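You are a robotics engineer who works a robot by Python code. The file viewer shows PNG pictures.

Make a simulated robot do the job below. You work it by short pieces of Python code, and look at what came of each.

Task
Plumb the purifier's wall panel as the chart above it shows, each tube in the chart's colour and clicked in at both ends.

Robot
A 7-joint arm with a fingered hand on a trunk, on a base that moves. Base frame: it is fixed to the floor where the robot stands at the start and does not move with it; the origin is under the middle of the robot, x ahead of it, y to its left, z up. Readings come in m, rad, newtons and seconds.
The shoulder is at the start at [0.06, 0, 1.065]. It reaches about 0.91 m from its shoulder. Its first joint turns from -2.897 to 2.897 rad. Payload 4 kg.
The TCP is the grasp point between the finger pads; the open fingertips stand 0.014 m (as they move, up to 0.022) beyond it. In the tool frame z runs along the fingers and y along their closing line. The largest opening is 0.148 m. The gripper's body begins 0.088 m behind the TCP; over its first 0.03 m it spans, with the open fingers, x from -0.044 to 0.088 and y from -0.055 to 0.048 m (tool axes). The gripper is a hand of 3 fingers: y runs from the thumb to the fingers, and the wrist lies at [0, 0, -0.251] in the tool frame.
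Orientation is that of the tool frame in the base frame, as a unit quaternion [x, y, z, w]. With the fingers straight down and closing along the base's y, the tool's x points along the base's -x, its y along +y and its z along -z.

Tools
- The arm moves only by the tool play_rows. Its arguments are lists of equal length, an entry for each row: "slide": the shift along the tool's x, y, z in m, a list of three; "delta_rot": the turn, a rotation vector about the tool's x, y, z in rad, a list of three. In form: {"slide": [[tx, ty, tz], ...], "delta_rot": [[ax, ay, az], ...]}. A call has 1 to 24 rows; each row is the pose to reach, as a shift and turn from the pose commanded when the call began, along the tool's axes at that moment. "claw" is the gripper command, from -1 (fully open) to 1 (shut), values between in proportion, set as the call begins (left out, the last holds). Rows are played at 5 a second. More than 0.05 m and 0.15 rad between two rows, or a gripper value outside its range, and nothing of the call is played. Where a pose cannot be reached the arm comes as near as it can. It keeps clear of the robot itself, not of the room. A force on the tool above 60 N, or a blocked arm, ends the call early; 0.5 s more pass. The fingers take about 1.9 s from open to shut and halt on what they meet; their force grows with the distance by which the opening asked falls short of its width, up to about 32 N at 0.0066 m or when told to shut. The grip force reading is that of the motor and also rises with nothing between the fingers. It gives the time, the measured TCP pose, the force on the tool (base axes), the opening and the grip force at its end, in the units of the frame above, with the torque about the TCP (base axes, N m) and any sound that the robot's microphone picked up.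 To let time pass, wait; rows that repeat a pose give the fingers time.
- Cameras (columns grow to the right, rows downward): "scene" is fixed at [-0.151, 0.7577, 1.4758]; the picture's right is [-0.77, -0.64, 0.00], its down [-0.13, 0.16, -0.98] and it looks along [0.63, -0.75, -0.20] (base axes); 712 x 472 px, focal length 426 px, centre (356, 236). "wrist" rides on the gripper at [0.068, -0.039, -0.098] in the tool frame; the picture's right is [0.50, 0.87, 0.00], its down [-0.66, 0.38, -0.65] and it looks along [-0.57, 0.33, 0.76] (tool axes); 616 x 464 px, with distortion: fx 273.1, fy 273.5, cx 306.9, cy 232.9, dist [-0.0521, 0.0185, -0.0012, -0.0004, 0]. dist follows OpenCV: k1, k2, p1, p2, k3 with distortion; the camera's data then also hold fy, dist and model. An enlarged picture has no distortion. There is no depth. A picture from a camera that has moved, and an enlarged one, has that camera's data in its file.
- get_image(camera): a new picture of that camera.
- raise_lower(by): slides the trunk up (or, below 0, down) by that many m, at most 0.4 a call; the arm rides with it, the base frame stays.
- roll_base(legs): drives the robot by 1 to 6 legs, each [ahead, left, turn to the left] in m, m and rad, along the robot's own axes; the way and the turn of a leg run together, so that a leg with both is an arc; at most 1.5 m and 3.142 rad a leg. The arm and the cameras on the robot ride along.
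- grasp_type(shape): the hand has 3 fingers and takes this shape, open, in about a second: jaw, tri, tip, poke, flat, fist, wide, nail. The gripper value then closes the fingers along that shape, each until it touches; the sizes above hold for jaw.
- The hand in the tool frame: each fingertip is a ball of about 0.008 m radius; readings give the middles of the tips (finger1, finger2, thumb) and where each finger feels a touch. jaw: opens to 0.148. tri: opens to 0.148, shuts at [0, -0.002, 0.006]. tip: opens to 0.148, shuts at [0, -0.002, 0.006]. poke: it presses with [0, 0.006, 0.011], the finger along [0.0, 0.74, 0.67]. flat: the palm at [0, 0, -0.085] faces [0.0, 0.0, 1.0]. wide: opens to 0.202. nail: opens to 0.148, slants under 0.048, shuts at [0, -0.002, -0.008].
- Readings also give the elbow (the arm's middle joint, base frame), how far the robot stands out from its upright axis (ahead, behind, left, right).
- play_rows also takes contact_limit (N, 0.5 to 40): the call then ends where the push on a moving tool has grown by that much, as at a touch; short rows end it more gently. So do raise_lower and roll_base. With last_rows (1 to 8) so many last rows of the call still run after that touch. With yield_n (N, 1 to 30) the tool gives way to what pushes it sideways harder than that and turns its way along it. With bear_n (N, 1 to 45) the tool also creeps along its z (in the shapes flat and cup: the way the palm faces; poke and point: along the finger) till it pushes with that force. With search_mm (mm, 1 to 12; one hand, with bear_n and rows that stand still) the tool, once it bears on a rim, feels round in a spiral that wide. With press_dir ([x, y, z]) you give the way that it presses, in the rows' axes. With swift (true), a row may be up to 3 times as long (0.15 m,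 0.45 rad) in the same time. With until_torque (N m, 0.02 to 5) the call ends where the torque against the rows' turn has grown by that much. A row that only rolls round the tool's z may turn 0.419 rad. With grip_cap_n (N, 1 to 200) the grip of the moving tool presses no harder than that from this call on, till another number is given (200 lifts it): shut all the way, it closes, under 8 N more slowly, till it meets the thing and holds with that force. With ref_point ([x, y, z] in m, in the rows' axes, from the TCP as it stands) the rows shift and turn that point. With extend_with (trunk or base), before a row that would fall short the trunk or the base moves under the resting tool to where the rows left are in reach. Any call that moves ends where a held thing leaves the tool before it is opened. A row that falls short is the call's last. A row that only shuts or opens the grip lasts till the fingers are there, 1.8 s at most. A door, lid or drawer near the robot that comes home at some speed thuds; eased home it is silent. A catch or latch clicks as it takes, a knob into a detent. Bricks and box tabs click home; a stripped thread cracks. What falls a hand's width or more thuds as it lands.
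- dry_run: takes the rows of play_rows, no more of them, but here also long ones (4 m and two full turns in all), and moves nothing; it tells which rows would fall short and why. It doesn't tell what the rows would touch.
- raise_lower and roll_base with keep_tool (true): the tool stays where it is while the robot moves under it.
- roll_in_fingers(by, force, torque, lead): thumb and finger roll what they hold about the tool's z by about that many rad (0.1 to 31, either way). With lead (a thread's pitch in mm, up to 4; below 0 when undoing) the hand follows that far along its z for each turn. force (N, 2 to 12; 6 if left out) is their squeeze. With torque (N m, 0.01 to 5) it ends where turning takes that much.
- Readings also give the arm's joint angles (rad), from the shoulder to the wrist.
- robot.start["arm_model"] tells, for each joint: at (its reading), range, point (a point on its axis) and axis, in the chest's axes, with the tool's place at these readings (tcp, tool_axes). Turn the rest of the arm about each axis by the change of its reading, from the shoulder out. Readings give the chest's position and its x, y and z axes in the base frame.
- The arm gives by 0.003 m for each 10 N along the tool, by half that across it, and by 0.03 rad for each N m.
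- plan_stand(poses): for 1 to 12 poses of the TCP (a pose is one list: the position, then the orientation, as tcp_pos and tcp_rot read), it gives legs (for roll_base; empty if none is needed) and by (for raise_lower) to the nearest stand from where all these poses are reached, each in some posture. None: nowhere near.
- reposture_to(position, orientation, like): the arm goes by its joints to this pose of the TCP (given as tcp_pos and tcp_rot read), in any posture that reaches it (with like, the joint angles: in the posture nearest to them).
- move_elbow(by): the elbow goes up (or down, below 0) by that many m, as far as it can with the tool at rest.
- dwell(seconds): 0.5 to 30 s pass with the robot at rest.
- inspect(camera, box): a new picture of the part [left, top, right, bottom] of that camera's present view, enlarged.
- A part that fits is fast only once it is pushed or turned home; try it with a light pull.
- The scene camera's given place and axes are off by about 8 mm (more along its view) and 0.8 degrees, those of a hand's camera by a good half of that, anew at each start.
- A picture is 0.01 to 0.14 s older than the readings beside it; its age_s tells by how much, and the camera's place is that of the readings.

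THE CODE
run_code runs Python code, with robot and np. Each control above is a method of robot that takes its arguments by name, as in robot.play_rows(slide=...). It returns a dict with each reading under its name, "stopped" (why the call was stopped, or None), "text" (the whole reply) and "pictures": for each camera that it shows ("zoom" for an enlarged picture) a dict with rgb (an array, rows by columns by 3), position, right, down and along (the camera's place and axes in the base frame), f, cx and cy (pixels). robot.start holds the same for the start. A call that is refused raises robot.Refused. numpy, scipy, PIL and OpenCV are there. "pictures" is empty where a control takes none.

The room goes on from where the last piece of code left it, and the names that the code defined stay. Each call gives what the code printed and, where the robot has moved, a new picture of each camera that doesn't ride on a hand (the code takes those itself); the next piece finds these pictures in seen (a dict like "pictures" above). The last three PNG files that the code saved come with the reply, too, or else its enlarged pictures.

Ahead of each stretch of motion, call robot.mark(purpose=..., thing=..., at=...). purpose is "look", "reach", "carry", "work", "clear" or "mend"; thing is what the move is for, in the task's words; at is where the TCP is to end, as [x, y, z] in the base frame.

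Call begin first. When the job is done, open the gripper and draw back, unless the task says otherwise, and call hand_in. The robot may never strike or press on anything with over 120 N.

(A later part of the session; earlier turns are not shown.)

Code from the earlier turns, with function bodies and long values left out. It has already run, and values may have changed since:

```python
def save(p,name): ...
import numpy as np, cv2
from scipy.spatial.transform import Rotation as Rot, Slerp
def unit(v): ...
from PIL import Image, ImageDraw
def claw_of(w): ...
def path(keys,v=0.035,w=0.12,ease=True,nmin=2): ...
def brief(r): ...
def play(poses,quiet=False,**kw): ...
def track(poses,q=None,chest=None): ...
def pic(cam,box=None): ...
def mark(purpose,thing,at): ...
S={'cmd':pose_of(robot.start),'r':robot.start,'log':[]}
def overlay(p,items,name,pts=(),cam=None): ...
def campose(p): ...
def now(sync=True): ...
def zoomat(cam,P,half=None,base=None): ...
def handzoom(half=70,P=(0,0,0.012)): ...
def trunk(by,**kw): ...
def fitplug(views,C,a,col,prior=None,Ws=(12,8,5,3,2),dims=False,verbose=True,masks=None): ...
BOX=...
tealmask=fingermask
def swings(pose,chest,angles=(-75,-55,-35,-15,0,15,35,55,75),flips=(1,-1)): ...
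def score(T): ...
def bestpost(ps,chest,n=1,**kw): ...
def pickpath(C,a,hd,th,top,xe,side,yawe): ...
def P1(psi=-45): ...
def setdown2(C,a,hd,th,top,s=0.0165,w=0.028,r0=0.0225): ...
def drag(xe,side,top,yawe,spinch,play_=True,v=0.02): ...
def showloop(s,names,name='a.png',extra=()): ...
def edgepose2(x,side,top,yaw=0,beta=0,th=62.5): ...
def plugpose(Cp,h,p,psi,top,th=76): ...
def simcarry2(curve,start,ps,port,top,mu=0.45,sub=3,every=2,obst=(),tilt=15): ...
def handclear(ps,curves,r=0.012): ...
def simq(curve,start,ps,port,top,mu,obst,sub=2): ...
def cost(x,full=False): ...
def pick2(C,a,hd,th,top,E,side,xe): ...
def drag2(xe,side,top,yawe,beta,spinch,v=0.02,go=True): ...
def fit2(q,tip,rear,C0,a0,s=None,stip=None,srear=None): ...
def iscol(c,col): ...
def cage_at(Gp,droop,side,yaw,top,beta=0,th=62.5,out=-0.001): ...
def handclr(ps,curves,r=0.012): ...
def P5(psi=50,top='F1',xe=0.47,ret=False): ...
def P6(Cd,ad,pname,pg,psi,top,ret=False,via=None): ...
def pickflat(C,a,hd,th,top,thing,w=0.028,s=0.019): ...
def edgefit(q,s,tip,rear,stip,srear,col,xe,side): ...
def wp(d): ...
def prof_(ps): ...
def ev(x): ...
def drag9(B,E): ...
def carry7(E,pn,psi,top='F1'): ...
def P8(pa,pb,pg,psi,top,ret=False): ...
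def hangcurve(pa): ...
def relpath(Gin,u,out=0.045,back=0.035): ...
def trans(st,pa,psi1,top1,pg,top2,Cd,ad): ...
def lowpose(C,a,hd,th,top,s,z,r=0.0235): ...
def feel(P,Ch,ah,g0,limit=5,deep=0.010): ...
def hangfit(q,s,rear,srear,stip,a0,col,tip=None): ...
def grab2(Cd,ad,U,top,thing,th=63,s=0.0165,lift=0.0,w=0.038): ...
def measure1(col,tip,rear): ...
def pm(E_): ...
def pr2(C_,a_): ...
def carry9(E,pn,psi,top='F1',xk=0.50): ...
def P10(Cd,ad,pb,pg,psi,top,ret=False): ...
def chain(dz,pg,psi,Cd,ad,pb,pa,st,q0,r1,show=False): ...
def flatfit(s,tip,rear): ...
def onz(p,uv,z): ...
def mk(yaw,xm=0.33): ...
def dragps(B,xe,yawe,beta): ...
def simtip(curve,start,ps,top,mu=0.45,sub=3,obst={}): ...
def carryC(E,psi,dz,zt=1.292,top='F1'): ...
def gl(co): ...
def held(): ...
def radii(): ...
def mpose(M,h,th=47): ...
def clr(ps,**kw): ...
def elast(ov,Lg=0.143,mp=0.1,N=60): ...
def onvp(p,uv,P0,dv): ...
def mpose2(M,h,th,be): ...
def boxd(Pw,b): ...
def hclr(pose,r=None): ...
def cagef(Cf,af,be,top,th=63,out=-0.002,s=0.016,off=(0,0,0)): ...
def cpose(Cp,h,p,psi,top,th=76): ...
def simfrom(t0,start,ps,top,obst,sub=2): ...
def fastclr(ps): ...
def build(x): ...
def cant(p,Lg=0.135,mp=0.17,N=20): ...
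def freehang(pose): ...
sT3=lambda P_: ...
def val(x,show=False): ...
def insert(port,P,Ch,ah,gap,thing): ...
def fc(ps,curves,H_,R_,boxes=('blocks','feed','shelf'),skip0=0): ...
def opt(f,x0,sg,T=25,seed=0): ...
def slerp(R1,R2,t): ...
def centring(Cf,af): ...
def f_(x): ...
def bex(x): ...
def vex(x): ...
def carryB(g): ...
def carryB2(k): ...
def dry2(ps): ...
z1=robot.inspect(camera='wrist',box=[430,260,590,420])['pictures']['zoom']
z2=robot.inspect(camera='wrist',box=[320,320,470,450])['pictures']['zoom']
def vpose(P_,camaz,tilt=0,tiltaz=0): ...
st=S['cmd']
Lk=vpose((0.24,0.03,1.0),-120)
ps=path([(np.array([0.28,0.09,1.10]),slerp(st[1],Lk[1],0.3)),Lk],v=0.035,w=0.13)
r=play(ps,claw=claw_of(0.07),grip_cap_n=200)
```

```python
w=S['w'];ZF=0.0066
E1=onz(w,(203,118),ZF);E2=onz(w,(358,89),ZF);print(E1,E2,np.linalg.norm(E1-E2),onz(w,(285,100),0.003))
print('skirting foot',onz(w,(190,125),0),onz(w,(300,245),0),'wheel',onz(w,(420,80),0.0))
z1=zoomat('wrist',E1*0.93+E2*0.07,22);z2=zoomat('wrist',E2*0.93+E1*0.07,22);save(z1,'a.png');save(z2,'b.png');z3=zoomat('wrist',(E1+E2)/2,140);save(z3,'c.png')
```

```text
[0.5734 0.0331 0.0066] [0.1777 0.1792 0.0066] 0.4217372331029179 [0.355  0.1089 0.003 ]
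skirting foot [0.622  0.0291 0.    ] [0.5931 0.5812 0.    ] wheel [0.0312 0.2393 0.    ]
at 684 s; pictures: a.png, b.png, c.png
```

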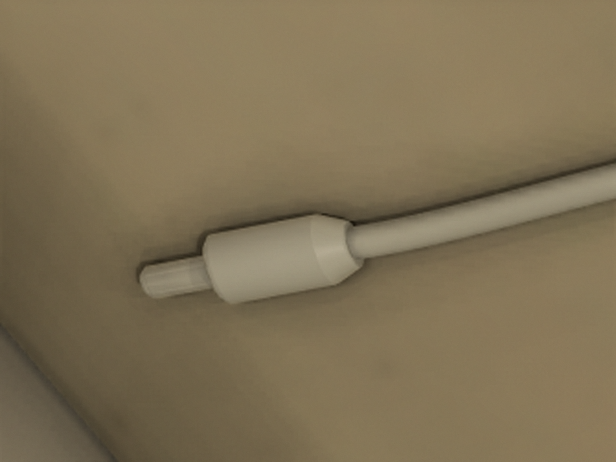

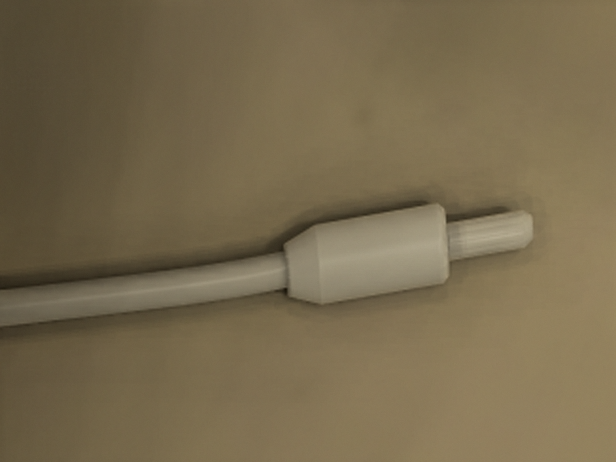

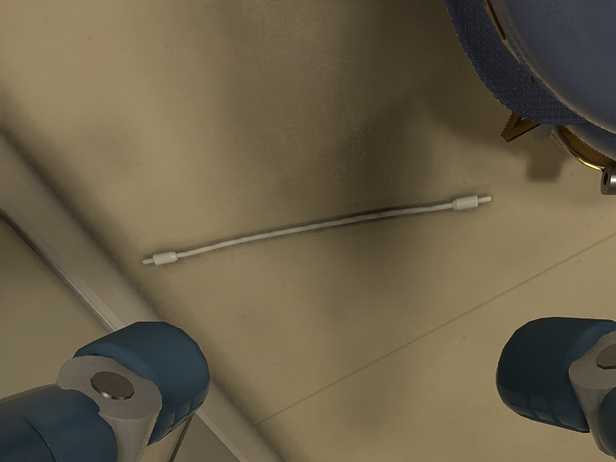

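```python
print({r_.get('shape') for r_ in S['log']})
for k,r_ in enumerate(S['log'][:40]): print(k,r_['time'],np.round(r_['tcp_pos'],3),r_.get('shape'),'w',r_['grip_width'],'gf',r_['grasp_force'],np.round(np.linalg.norm(np.array(r_['fingertips'])[:,:2],axis=1)*1e3,1),r_.get('heard',''),(r_['stopped'] or '')[:60])
floorp=lambda C,a:[(C[2]-ZF)/0.001,a[2]/0.01]
FL={}
for nm,z_,tip,rear in (('W',z1,(146,281),(357,243)),('N',z2,(528,229),(288,270))):
    A_=onz(z_,tip,ZF);B_=onz(z_,rear,ZF);a_=unit(A_-B_);C_=(A_+B_)/2+a_*0.007
    C_,a_,_=fitplug([z_],C_,a_,'white',prior=floorp,Ws=(4,3,2),verbose=False);FL[nm]=(C_,a_);print(nm,C_,np.linalg.norm(A_-B_),'heading',np.degrees(np.arctan2(a_[1],a_[0])))
```

```text
{'jaw'}
0 2.5 [ 0.43  -0.292  1.018] jaw w 0.0288 gf 0.1 [13.7 14.6 18.5]  
1 3.6 [ 0.45  -0.322  0.964] jaw w 0.0449 gf 0.1 [30.2 30.3 30.3]  
2 4.7 [ 0.449 -0.32   0.957] jaw w 0.0276 gf 0.0 [17.3 17.9 18.1]  
3 6.9 [ 0.448 -0.318  0.942] jaw w 0.0323 gf 0.1 [24.9 24.4 25. ]  stopped in row 9: the force on the tool changed by as much a
4 9.9 [ 0.449 -0.318  0.941] jaw w 0.0063 gf 6.3 [ 9.4 11.   4.8]  
5 18.2 [ 0.45  -0.319  0.943] jaw w 0.0242 gf 0.0 [19.4 19.6 18.8]  
6 19.3 [ 0.449 -0.319  0.939] jaw w 0.0241 gf 0.1 [20.  19.1 18.8]  stopped in row 3: the force on the tool changed by as much a
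7 20.7 [ 0.45  -0.321  0.938] jaw w 0.015 gf 6.9 [12.4 12.7  8.4]  
8 22.4 [ 0.45  -0.323  0.961] jaw w 0.0147 gf 15.4 [11.2 12.2  7.3]  
9 24.0 [ 0.45  -0.323  1.047] jaw w 0.0138 gf 15.1 [11.2 11.7  5.8]  
10 29.7 [ 0.445 -0.191  1.258] jaw w 0.0095 gf 15.4 [6.  6.5 8.2] thud stopped in row 12: the held thing left the tool; the command
11 32.6 [ 0.489 -0.362  0.976] jaw w 0.0311 gf 0.0 [23.6 22.6 23. ]  
12 34.5 [ 0.492 -0.363  0.943] jaw w 0.0311 gf 0.0 [23.6 22.6 23. ]  
13 36.0 [ 0.491 -0.364  0.94 ] jaw w 0.0122 gf 4.8 [14.8 12.5 11.9]  
14 37.7 [ 0.491 -0.364  0.982] jaw w 0.0128 gf 15.8 [13.2 11.2 10.7]  
15 47.6 [ 0.461 -0.064  1.379] jaw w 0.011 gf 15.1 [14.3  9.6 11.4]  
16 60.7 [ 0.507 -0.067  1.378] jaw w 0.0114 gf 15.2 [14.3 10.6 10.3]  
17 64.8 [ 0.521 -0.066  1.379] jaw w 0.012 gf 22.2 [14.3  9.9  9. ]  stopped in row 11: the force on the tool changed by as much 
18 67.3 [ 0.53  -0.066  1.38 ] jaw w 0.0122 gf 21.9 [14.1 10.5  8.2]  
19 68.7 [ 0.533 -0.068  1.378] jaw w 0.0127 gf 22.2 [14.1 11.3  7.9] snap 
20 70.4 [ 0.532 -0.066  1.378] jaw w 0.0115 gf 22.5 [12.9 10.4  8.8]  
21 71.7 [ 0.532 -0.066  1.378] jaw w 0.0114 gf 21.8 [14.5 10.4 10. ]  
22 72.8 [ 0.523 -0.068  1.379] jaw w 0.041 gf 0.0 [28.3 27.7 26.9]  
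23 77.7 [ 0.373 -0.121  1.08 ] jaw w 0.0446 gf 0.0 [30.8 29.8 30. ]  
24 78.8 [ 0.391 -0.074  1.067] jaw w 0.0446 gf 0.1 [30.8 29.8 30. ]  
25 81.0 [ 0.391 -0.074  1.067] jaw w 0.011 gf 12.4 [ 9.9 13.2 11.4]  
26 90.5 [ 0.489 -0.179  1.377] jaw w 0.0111 gf 21.7 [ 9.7 13.2 10.6]  
27 93.9 [ 0.52  -0.181  1.374] jaw w 0.0116 gf 22.3 [ 9.7 13.2 10.8]  
28 96.2 [ 0.532 -0.181  1.375] jaw w 0.0117 gf 22.2 [10.8 13.6  9.8] snap 
29 97.9 [ 0.531 -0.181  1.374] jaw w 0.0116 gf 22.6 [ 9.2 12.8  9.8]  
30 99.8 [ 0.501 -0.217  1.39 ] jaw w 0.0365 gf 0.1 [25.5 26.6 24.6]  
31 102.3 [ 0.415 -0.464  1.388] jaw w 0.0365 gf 0.0 [25.5 26.6 24.6]  
32 104.5 [ 0.415 -0.464  1.258] jaw w 0.0365 gf 0.0 [25.5 26.6 24.6]  
33 107.5 [ 0.46  -0.356  1.016] jaw w 0.0365 gf 0.1 [25.5 26.6 24.6]  
34 109.0 [ 0.49  -0.336  0.959] jaw w 0.0334 gf 0.0 [23.5 24.6 24.5]  
35 111.0 [ 0.49  -0.334  0.941] jaw w 0.0267 gf 0.1 [20.8 21.  22. ]  stopped in row 7: the force on the tool changed by as much a
36 112.6 [ 0.49  -0.337  0.938] jaw w 0.014 gf 0.1 [14.8 14.5 14.8]  
37 113.9 [ 0.491 -0.337  0.936] jaw w 0.0131 gf 4.9 [12.8 12.5 10.3]  
38 116.0 [ 0.484 -0.474  0.933] jaw w 0.0131 gf 4.9 [12.8 12.5 10.3]  
39 117.5 [ 0.483 -0.474  0.928] jaw w 0.0317 gf 0.0 [24.  23.7 23.6]  
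W [0.5676 0.0391 0.0066] 0.04618668769568237 heading -20.384243346855698
N [0.1846 0.1835 0.0064] 0.04506709270971553 heading 159.11882028047367
at 684 s; pictures: none, as the robot has not moved
```

```python
CN,aN=FL['N'];MN=CN-aN*0.012;hN=np.degrees(np.arctan2(aN[1],aN[0]));st=S['cmd'];q0=np.array(S['r']['joint angles']);ch0=np.array(S['r']['chest position']);print(ch0,q0)
for caz in (hN+30-360,hN+30-180):
    Gf=vpose(MN+[0,0,0.0],caz);ps=path([(np.array([0.27,0.15,0.45]),slerp(st[1],Gf[1],0.7)),(Gf[0]+[0,0,0.2],Gf[1]),Gf],v=0.045,w=0.14);print(round(caz),len(ps));dry2(ps[::2][:23]+[ps[-1]])
    print('   ',robot.plan_stand(poses=[list(map(float,np.r_[Gf[0],Rot.from_matrix(Gf[1]).as_quat()]))])['text'][:200])
    for dy in (0,-0.17):
        T_=track(ps,q0,ch0+[0,dy,0]) if dy==0 else None
        print('   ',dy,[(x_[0],np.round(x_[1],2).tolist()) for x_ in swings(Gf,ch0+[0,dy,0],angles=(-35,0,35),flips=(1,)) if x_[1][1]>0])
    print('    track',np.round(track(ps,q0,ch0)[-1],2))
```

```text
[-0.086  -0.0489  0.5698] [-1.864 -0.689 -0.894  1.883 -0.527  1.709 -1.08 ]
-171 17
    every row is in reach
    legs: []
by: 0.0
    0 [(-35, [-0.31, 1.54, 0.44, 1.89, -2.11, 0.51, 1.29]), (35, [-1.29, 1.54, -0.44, 1.89, 2.11, 0.51, -2.1])]
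    -0.17 [(-35, [-0.75, 1.56, 0.42, 1.4, -1.16, 0.45, 0.67]), (0, [-1.06, 1.49, 0.0, 1.4, -0.0, 0.26, -0.14]), (35, [-1.38, 1.56, -0.41, 1.39, 1.16, 0.45, -0.96])]
    track [-2.81 -1.42 -2.5   2.21 -2.15  0.59  0.87  0.12  0.17]
9 23
    every row is in reach
    legs: []
by: 0.0
    0 [(-35, [-0.31, 1.54, 0.44, 1.89, -2.11, 0.51, -1.85]), (35, [-1.29, 1.54, -0.44, 1.89, 2.11, 0.51, 1.04])]
    -0.17 [(-35, [-0.75, 1.56, 0.42, 1.4, -1.16, 0.45, -2.47]), (35, [-1.38, 1.56, -0.41, 1.39, 1.16, 0.45, 2.18])]
    track [-2.81 -1.42 -2.5   2.21 -2.15  0.59 -2.27  0.12  0.17]
at 684 s; pictures: scene
```

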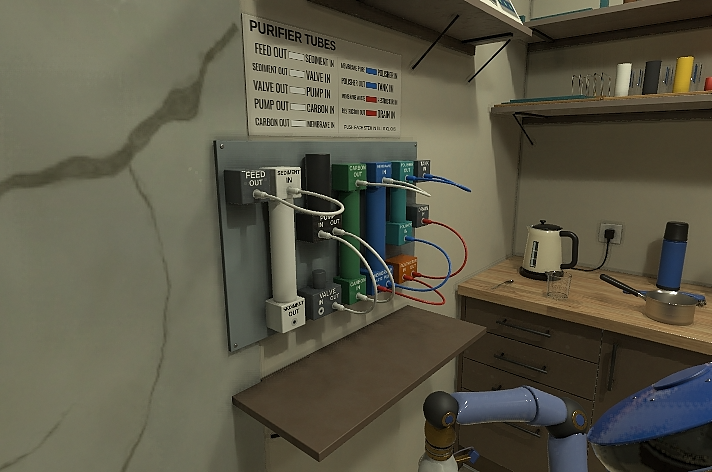

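```python
caz=hN+30-360;Gf=vpose(MN+[0,0,0.0],caz);Hv=(Gf[0]+[0,0,0.12],Gf[1])
print(dry2([(Hv[0]+[0.03,0,0.2],Hv[1]),Hv,(Gf[0]+[-0.02,-0.02,-0.005],Gf[1])]))
mark('mend','pick the fallen white tube up from the floor',Hv[0])
r=robot.grasp_type(shape='nail');S['r']=r;S['log'].append(r);brief(r);print(r['fingertips'],r['shape'])
now()
ps=path([(np.array([0.28,0.14,0.5]),slerp(S['cmd'][1],Gf[1],0.7)),(Gf[0]+[0.02,0.005,0.26],Gf[1]),Hv],v=0.04,w=0.13)
if dry2(ps):
    r=play(ps,claw=claw_of(0.030));print(r['fingertips'],r['elbow'],r['chest position']);now();save(S['w'],'a.png');q=zoomat('wrist',MN,70);save(q,'b.png')
```

```text
would fall short: row 3 (row 3: the arm would meet the robot's body; short by 0.085 m and 0.0 rad; no clear posture reaches the last pose from here; it does with the base -0.1 m ahead and 0.0 to the left; it does with the tool tur
False
t 685.3 stop None | p [0.2403 0.0284 0.6701] dcmd mm [-1.2 -1.4 -0.9] deg [ 0.03 -0.09  0.18] | F [-0.2, 0.4, -0.3] M [0.01, 0.01, -0.03] | w 0.1469 gf 0.0 | q [-1.864, -0.691, -0.894, 1.883, -0.527, 1.709, -1.08]
[[0.0706, 0.0406, 0.0063], [-0.07, 0.0411, 0.0054], [0.0001, -0.0817, 0.0057]] nail
cam-pose [0.2415 0.0299 0.671 ] vs cmd mm [-0.1  0.  -0.1] deg [ 0.02 -0.   -0.  ] vs read [1.2 1.5 0.9] tips [[0.0706, 0.0406, 0.0063], [-0.07, 0.0411, 0.0054], [0.0001, -0.0817, 0.0057]]
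    every row is in reach
t 690.2 stop None | p [0.1925 0.1784 0.1246] dcmd mm [-3.3 -0.8 -1.8] deg [0.02 0.11 0.26] | F [-0.3, -0.6, -0.3] M [0.04, 0.01, 0.0] | w 0.0294 gf 0.2 | q [-0.73, 1.065, 0.075, 2.176, 0.59, -0.117, -1.033]
    {"joints allow a turn about the tool's z of": [5.411, -0.175]}
[[0.0187, 0.0111, -0.0078], [-0.0204, 0.011, -0.0085], [0.001, -0.0226, -0.0078]] [0.2023, 0.1589, 0.6999] [-0.086, -0.0488, 0.5693]
cam-pose [0.193  0.1781 0.1249] vs cmd mm [-2.8 -1.1 -1.5] deg [0.01 0.14 0.02] vs read [ 0.5 -0.3  0.3] tips [[0.0187, 0.0111, -0.0078], [-0.0204, 0.011, -0.0085], [0.001, -0.0226, -0.0078]]
at 690 s; pictures: scene, a.png, b.png
```

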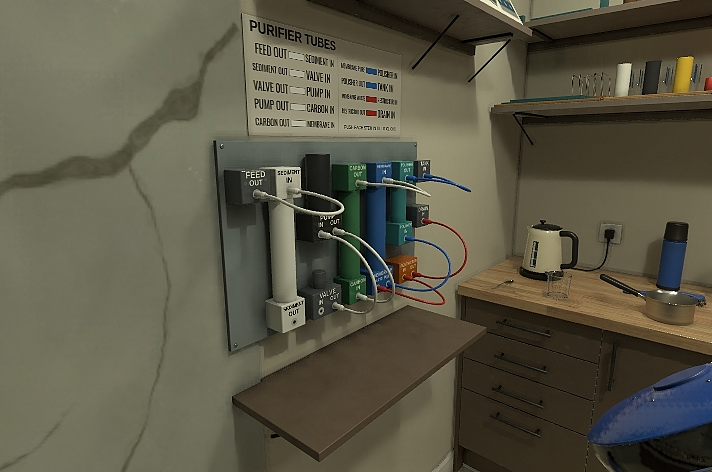

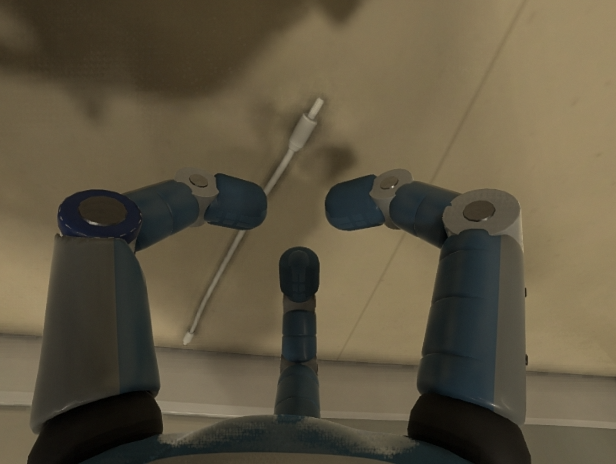

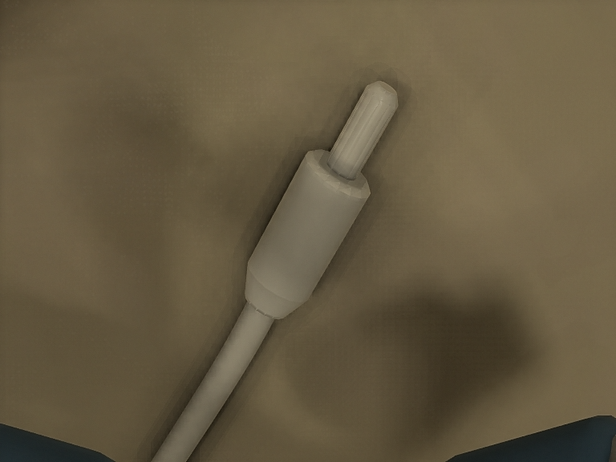

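```python
A_=onz(q,(380,97),ZF);B_=onz(q,(262,306),ZF);a_=unit(A_-B_);C_=(A_+B_)/2+a_*0.007;print(np.linalg.norm(A_-B_))
CN,aN,_=fitplug([q],C_,a_,'white',prior=floorp,Ws=(5,3,2));overlay(q,[(CN,aN)],'a.png')
C5,a5_,_=fitplug([q],CN,aN,'white',prior=lambda C,a:[a[2]/0.01],Ws=(3,2))
hN=np.degrees(np.arctan2(aN[1],aN[0]));MN=CN-aN*0.012;print(hN,MN)
Gf=vpose(MN,hN+30-360)
for off in ((0,0,0),(0,0,-0.008),(-0.008,-0.008,-0.008)):
    dry2([(Gf[0]+np.array(off)+[0,0,z_],Gf[1]) for z_ in (0.08,0.04,0.02,0.0)])
z4=robot.inspect(camera='wrist',box=[170,140,430,330])['pictures']['zoom'];Image.fromarray(z4['rgb']).save('b.png')
```

```text
0.04373542523836064
C [0.1834 0.1838 0.0061] a [-0.9341  0.3569  0.0029] n [137] med res [0.24]
C [0.1842 0.1839 0.0038] a [-0.9346  0.3557  0.0009] n [139] med res [0.32]
159.08985317352384 [0.1946 0.1795 0.006 ]
    every row is in reach
    every row is in reach
    every row is in reach
at 690 s; pictures: scene, a.png, b.png
```

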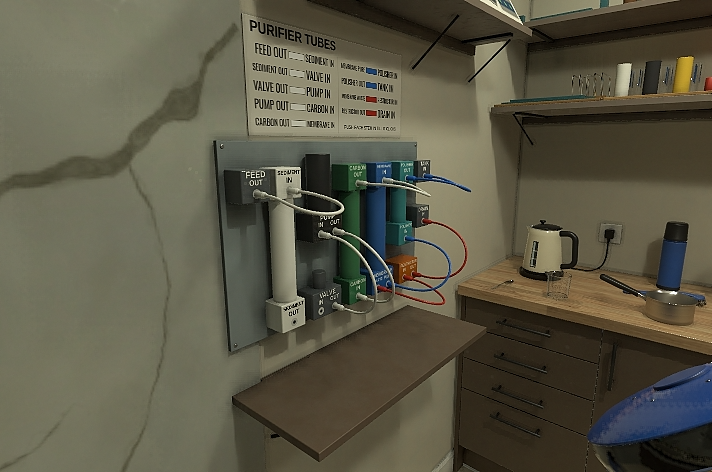

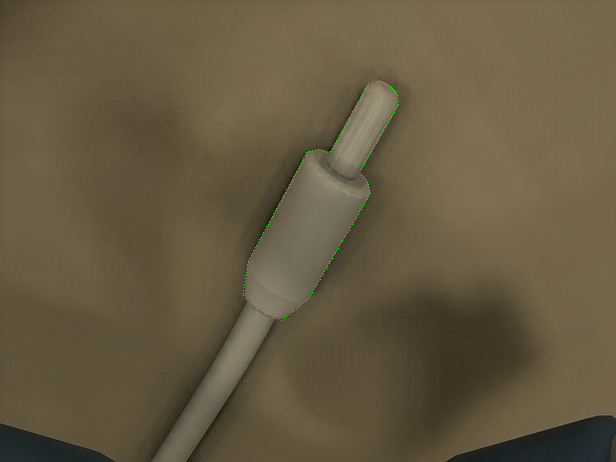

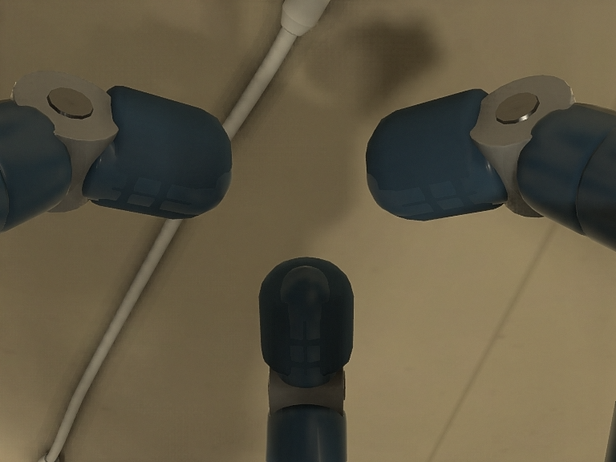

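```python
def npose(C_,a_,z,s=0.013,yo=-0.004):
    h_=np.degrees(np.arctan2(a_[1],a_[0]));R=vpose((0,0,0),h_+30)[1];M_=C_-unit([a_[0],a_[1],0])*s;p=M_-R@np.array([0,yo,0]);p[2]=z;return p,R
ps=path([npose(CN,aN,0.05),npose(CN,aN,0.022)],v=0.025)
mark('reach','plug of the fallen white tube',npose(CN,aN,0.002)[0]);r=play(ps,claw=claw_of(0.034));print(r['fingertips'])
now();q=zoomat('wrist',CN-aN*0.007,80)
C2,a2,_=fitplug([q],CN,aN,'white',masks=[tealmask(q,2)],prior=floorp,Ws=(12,8,5,3,2));overlay(q,[(C2,a2)],'a.png')
C5,a5_,_=fitplug([q],C2,a2,'white',masks=[tealmask(q,2)],prior=lambda C,a:[a[2]/0.01],Ws=(3,2))
p,R=campose(S['w']);print('collar middle in tool',np.round(R.T@(C2-a2*0.013-p)*1e3,1),np.round(R.T@a2,3))
```

```text
t 691.9 stop None | p [0.198  0.1822 0.0208] dcmd mm [ 1.  -0.7 -1.2] deg [0.02 0.11 0.29] | F [-0.4, 0.6, -0.5] M [-0.02, 0.02, -0.01] | w 0.0328 gf 0.1 | q [-0.684, 1.379, 0.112, 1.923, 0.606, -0.192, -1.103]
    {"joints allow a turn about the tool's z of": [5.411, -0.349]}
[[0.0212, 0.0121, -0.0082], [-0.0211, 0.0126, -0.0079], [-0.0003, -0.0252, -0.0073]]
cam-pose [0.1968 0.1832 0.0236] vs cmd mm [-0.2  0.3  1.6] deg [-0.01  0.18  0.18] vs read [-1.2  1.   2.8] tips [[0.0212, 0.0121, -0.0082], [-0.0211, 0.0126, -0.0079], [-0.0003, -0.0252, -0.0073]]
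C [0.1839 0.1846 0.0067] a [-0.9351  0.3543  0.0003] n [105] med res [0.22]
C [0.1838 0.1846 0.0069] a [-0.935   0.3547  0.0005] n [105] med res [0.23]
collar middle in tool [-0.5 -3.2 16.9] [1.    0.    0.003]
at 692 s; pictures: scene, a.png
```

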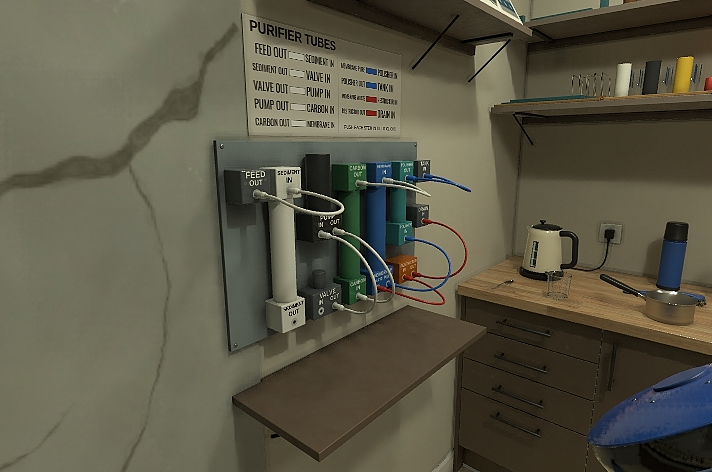

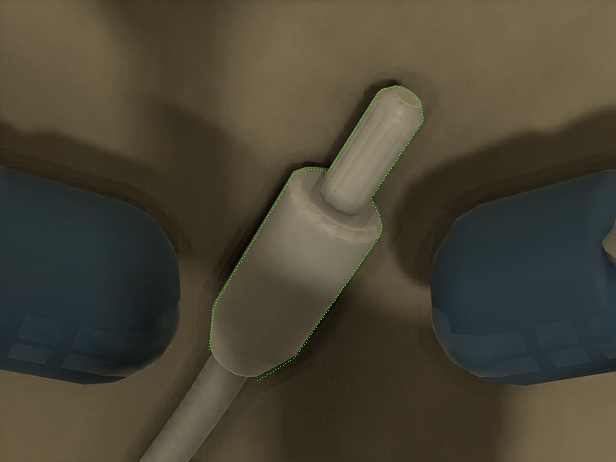

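```python
CN,aN=C2,a2
r=play([npose(CN,aN,z_) for z_ in (0.015,0.009,0.006,0.004,0.002,0.0,-0.002,-0.004)],contact_limit=3);print(r['fingertips'],r.get('touch'))
if r['stopped'] or r['force'][2]>1.5:
    p,R=S['cmd'];r=play([(p,R)]*6,claw=1,grip_cap_n=5,bear_n=3);print(r['fingertips'],r.get('touch'),r['text'][-300:])
    now();q=handzoom(85,(0,0,-0.004));save(q,'a.png')
```

```text
t 694.1 stop stopped in row 8: the force on the tool changed by as much as was asked; the commanded pose now lies on the row's line, as far along as the tool got | p [0.1996 0.1831 0.0001] dcmd mm [0. 0. 0.] deg [0. 0. 0.] | F [-0.2, -0.1, 1.3] M [0.0, -0.02, -0.02] | w 0.0332 gf 0.0 | q [-0.682, 1.445, 0.108, 1.859, 0.592, -0.192, -1.1]
    {'touch': [[0.0154, 0.011, 0.0003], [-0.0172, 0.0102, 0.0002], None], "joints allow a turn about the tool's z of": [5.411, -4.538], 'stopped in row 8': "the force on the tool changed by as much as was asked; the commanded pose now lies on the row's line, as far along as the tool got"}
[[0.0212, 0.0121, -0.0082], [-0.021, 0.0116, -0.0074], [-0.0003, -0.0252, -0.0073]] [[0.0154, 0.011, 0.0003], [-0.0172, 0.0102, 0.0002], None]
t 696.2 stop None | p [ 0.199   0.1837 -0.0021] dcmd mm [0. 0. 0.] deg [0. 0. 0.] | F [-0.7, -0.1, 3.0] M [-0.06, 0.02, 0.02] | w 0.0158 gf 4.9 | q [-0.688, 1.45, 0.106, 1.852, 0.593, -0.19, -1.098]
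    {'mean force': [-0.07, -0.3, 1.65], 'touch': [[0.0098, 0.0032, -0.0084], [-0.0104, 0.0028, -0.0092], [-0.0002, -0.0115, -0.0064]], "joints allow a turn about the tool's z of": [5.411, -4.538]}
[[0.0101, 0.007, -0.01], [-0.0099, 0.0069, -0.0103], [-0.0004, -0.0149, -0.0093]] [[0.0098, 0.0032, -0.0084], [-0.0104, 0.0028, -0.0092], [-0.0002, -0.0115, -0.0064]] urn about the tool's z of: [5.411, -4.538]
trunk travel left (down, up): [-0.003, 0.587]
robot x, y, heading: [-0.0817, -0.05, -0.004]
stands out: [0.394, 0.335, 0.325, 0.325]
chest position: [-0.086, -0.0482, 0.5679]
chest axes: [[1.0, -0.003, 0.0001], [0.003, 1.0, -0.0001], [-0.0001, 0.0001, 1.0]]
cam-pose [ 0.198   0.1846 -0.0014] vs cmd mm [-1.   0.9  0.7] deg [-0.14  0.01 -0.01] vs read [-1.   0.9  0.7] tips [[0.0101, 0.007, -0.01], [-0.0099, 0.0069, -0.0103], [-0.0004, -0.0149, -0.0093]]
at 696 s; pictures: scene, a.png
```

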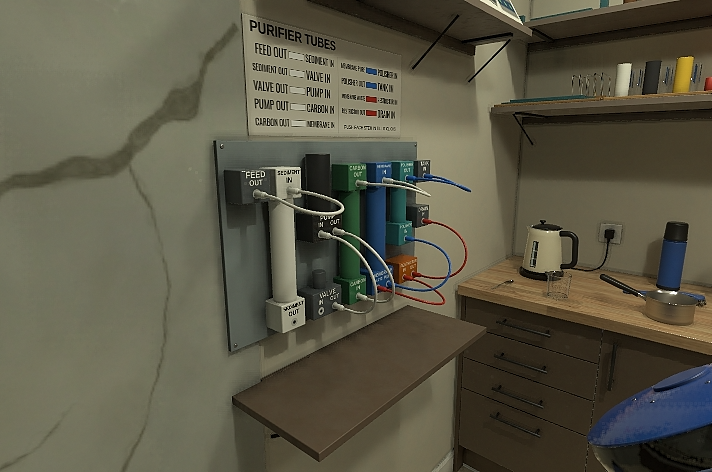

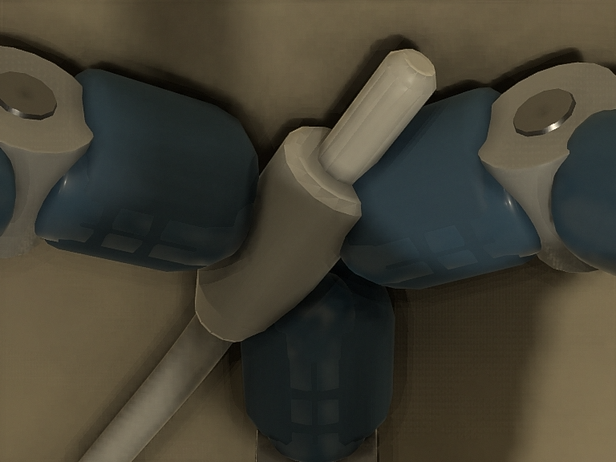

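```python
p,R=S['cmd'];mark('carry','fallen white tube back up to the shelf',p+[0,0,0.05])
r=play([(p+[0,0,0.008*k],R) for k in range(1,7)]);print(held(),r['fingertips'],r.get('touch'))
now(False);q=handzoom(85,(0,0,-0.004));p,R=campose(S['w'])
C2,a2,_=fitplug([q],CN+[0,0,0.048],aN,'white',masks=[tealmask(q,2)],Ws=(14,10,6,4,2));overlay(q,[(C2,a2)],'a.png');save(S['w'],'b.png')
print('collar middle in tool',np.round(R.T@(C2-a2*0.013-p)*1e3,1),np.round(R.T@a2,3))
```

```text
t 697.8 stop None | p [0.2001 0.184  0.0443] dcmd mm [ 2.1 -0.6 -2.3] deg [ 0.14 -0.01  0.01] | F [-0.5, -1.0, -0.4] M [-0.01, 0.01, 0.02] | w 0.015 gf 5.8 | q [-0.693, 1.311, 0.105, 1.981, 0.595, -0.178, -1.08]
    {'touch': [[0.0092, 0.0031, -0.0097], [-0.0089, 0.0022, -0.0067], [0.0004, -0.0097, -0.0093]], "joints allow a turn about the tool's z of": [5.411, -4.538]}
True [[0.0101, 0.007, -0.01], [-0.0099, 0.0069, -0.0103], [0.0001, -0.016, -0.0089]] [[0.0092, 0.0031, -0.0097], [-0.0089, 0.0022, -0.0067], [0.0004, -0.0097, -0.0093]]
cam-pose [0.1986 0.1839 0.0448] vs cmd mm [ 0.6 -0.7 -1.8] deg [ 0.11  0.02 -0.25] vs read [-1.5 -0.1  0.5] tips [[0.0101, 0.007, -0.01], [-0.0099, 0.0069, -0.0103], [0.0001, -0.016, -0.0089]]
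C [0.1906 0.1867 0.0468] a [-0.9256  0.3744  0.0558] n [81] med res [0.39]
collar middle in tool [-4.5 -0.5 -1.2] [ 0.998  0.02  -0.053]
at 698 s; pictures: scene, a.png, b.png
```

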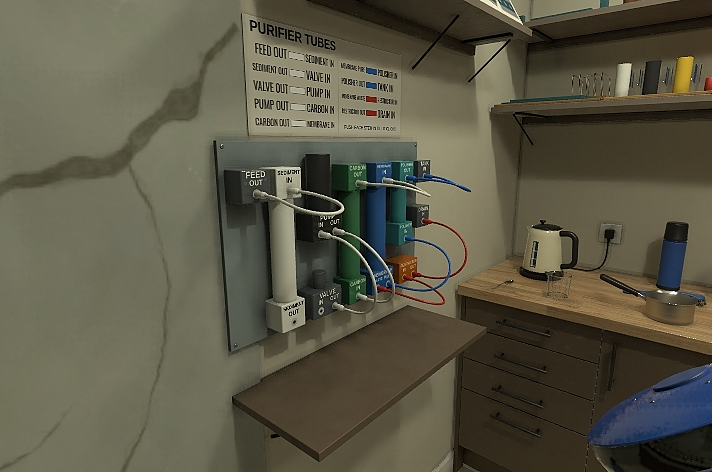

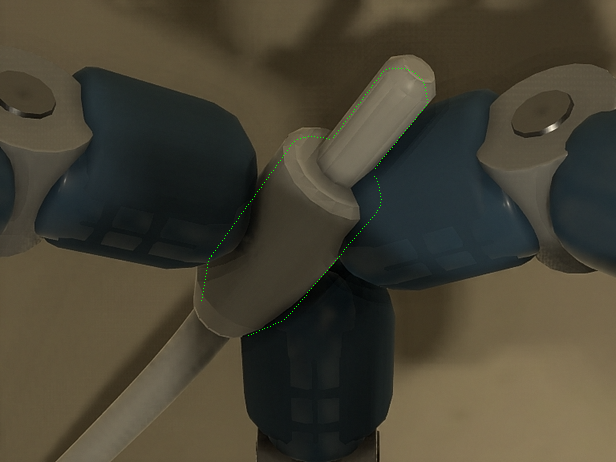

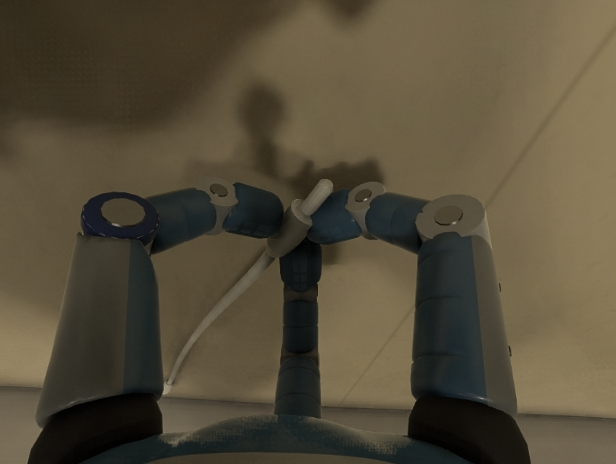

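```python
import inspect as _i
r=S['r']
print([k for k in r.keys()])
for k in r:
    if k not in('text','pictures'): print(k, r[k] if not isinstance(r[k],(list,np.ndarray)) else np.round(np.array(r[k],dtype=object if isinstance(r[k],list) and r[k] and isinstance(r[k][0],(dict,str)) else float),4) if not(isinstance(r[k],list) and r[k] and isinstance(r[k][0],(dict,str))) else r[k])
print(S['cmd'])
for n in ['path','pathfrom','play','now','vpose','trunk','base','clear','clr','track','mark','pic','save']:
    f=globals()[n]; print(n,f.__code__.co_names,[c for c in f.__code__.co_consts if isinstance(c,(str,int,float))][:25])
print(BOX)
w=pic('wrist'); s=pic('scene'); save(w,'a.png'); save(s,'b.png')
```

```text
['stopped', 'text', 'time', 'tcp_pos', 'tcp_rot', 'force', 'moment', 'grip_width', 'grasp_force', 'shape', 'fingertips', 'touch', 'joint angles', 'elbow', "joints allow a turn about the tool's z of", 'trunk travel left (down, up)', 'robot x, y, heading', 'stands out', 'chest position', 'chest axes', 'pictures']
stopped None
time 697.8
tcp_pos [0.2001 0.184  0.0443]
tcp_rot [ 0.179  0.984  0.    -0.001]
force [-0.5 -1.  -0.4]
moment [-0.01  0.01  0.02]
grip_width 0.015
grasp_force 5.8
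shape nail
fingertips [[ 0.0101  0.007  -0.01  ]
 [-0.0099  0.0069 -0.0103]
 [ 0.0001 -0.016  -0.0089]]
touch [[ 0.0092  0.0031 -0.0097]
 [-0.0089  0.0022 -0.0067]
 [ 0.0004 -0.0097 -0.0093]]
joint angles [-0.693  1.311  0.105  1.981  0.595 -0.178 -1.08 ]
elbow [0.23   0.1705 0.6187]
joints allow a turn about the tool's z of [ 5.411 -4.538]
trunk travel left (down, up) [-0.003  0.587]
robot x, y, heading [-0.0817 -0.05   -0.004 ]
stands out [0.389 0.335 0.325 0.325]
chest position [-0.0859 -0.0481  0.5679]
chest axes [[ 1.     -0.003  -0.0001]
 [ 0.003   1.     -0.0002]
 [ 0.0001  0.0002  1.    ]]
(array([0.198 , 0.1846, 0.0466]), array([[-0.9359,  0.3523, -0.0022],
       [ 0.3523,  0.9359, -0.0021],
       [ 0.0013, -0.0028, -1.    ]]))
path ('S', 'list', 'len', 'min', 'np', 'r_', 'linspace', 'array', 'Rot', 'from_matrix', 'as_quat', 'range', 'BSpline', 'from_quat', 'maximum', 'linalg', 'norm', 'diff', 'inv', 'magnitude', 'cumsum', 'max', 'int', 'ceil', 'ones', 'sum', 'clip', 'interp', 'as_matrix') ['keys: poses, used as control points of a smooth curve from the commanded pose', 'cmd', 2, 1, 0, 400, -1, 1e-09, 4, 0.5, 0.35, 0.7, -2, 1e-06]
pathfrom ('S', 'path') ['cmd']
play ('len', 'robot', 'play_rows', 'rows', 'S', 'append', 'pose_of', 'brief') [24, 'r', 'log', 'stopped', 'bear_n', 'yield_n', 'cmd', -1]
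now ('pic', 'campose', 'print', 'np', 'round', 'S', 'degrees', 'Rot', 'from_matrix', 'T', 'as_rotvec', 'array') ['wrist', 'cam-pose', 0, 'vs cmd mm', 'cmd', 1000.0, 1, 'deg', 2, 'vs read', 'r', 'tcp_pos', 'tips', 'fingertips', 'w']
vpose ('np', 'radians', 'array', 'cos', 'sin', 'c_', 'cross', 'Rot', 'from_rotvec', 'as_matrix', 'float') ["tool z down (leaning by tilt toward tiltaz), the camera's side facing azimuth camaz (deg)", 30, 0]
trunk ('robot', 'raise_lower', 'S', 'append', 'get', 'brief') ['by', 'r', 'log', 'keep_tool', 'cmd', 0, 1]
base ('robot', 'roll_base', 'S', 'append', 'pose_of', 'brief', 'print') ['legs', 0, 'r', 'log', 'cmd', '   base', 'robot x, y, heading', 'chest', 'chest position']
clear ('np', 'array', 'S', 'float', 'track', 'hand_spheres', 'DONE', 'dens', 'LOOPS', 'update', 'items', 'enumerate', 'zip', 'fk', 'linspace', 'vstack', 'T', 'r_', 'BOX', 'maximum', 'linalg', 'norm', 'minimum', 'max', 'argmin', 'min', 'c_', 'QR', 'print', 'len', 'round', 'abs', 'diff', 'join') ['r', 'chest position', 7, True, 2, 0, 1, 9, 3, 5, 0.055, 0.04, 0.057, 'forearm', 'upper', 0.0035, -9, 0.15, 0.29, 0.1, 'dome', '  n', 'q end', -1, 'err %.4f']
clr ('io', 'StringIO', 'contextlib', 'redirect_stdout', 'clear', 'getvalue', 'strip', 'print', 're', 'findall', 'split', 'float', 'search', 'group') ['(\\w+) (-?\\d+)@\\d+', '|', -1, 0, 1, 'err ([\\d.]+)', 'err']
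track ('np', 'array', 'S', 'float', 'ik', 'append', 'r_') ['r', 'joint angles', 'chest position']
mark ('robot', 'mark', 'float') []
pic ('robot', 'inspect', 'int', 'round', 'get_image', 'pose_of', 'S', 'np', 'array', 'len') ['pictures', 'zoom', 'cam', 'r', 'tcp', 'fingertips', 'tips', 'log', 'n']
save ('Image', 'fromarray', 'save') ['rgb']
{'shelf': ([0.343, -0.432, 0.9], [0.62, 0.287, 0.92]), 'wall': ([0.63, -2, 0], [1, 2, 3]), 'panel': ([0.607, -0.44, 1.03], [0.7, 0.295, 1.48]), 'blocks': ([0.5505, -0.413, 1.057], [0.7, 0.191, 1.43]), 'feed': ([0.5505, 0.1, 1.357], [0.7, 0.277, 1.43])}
at 698 s; pictures: a.png, b.png
```

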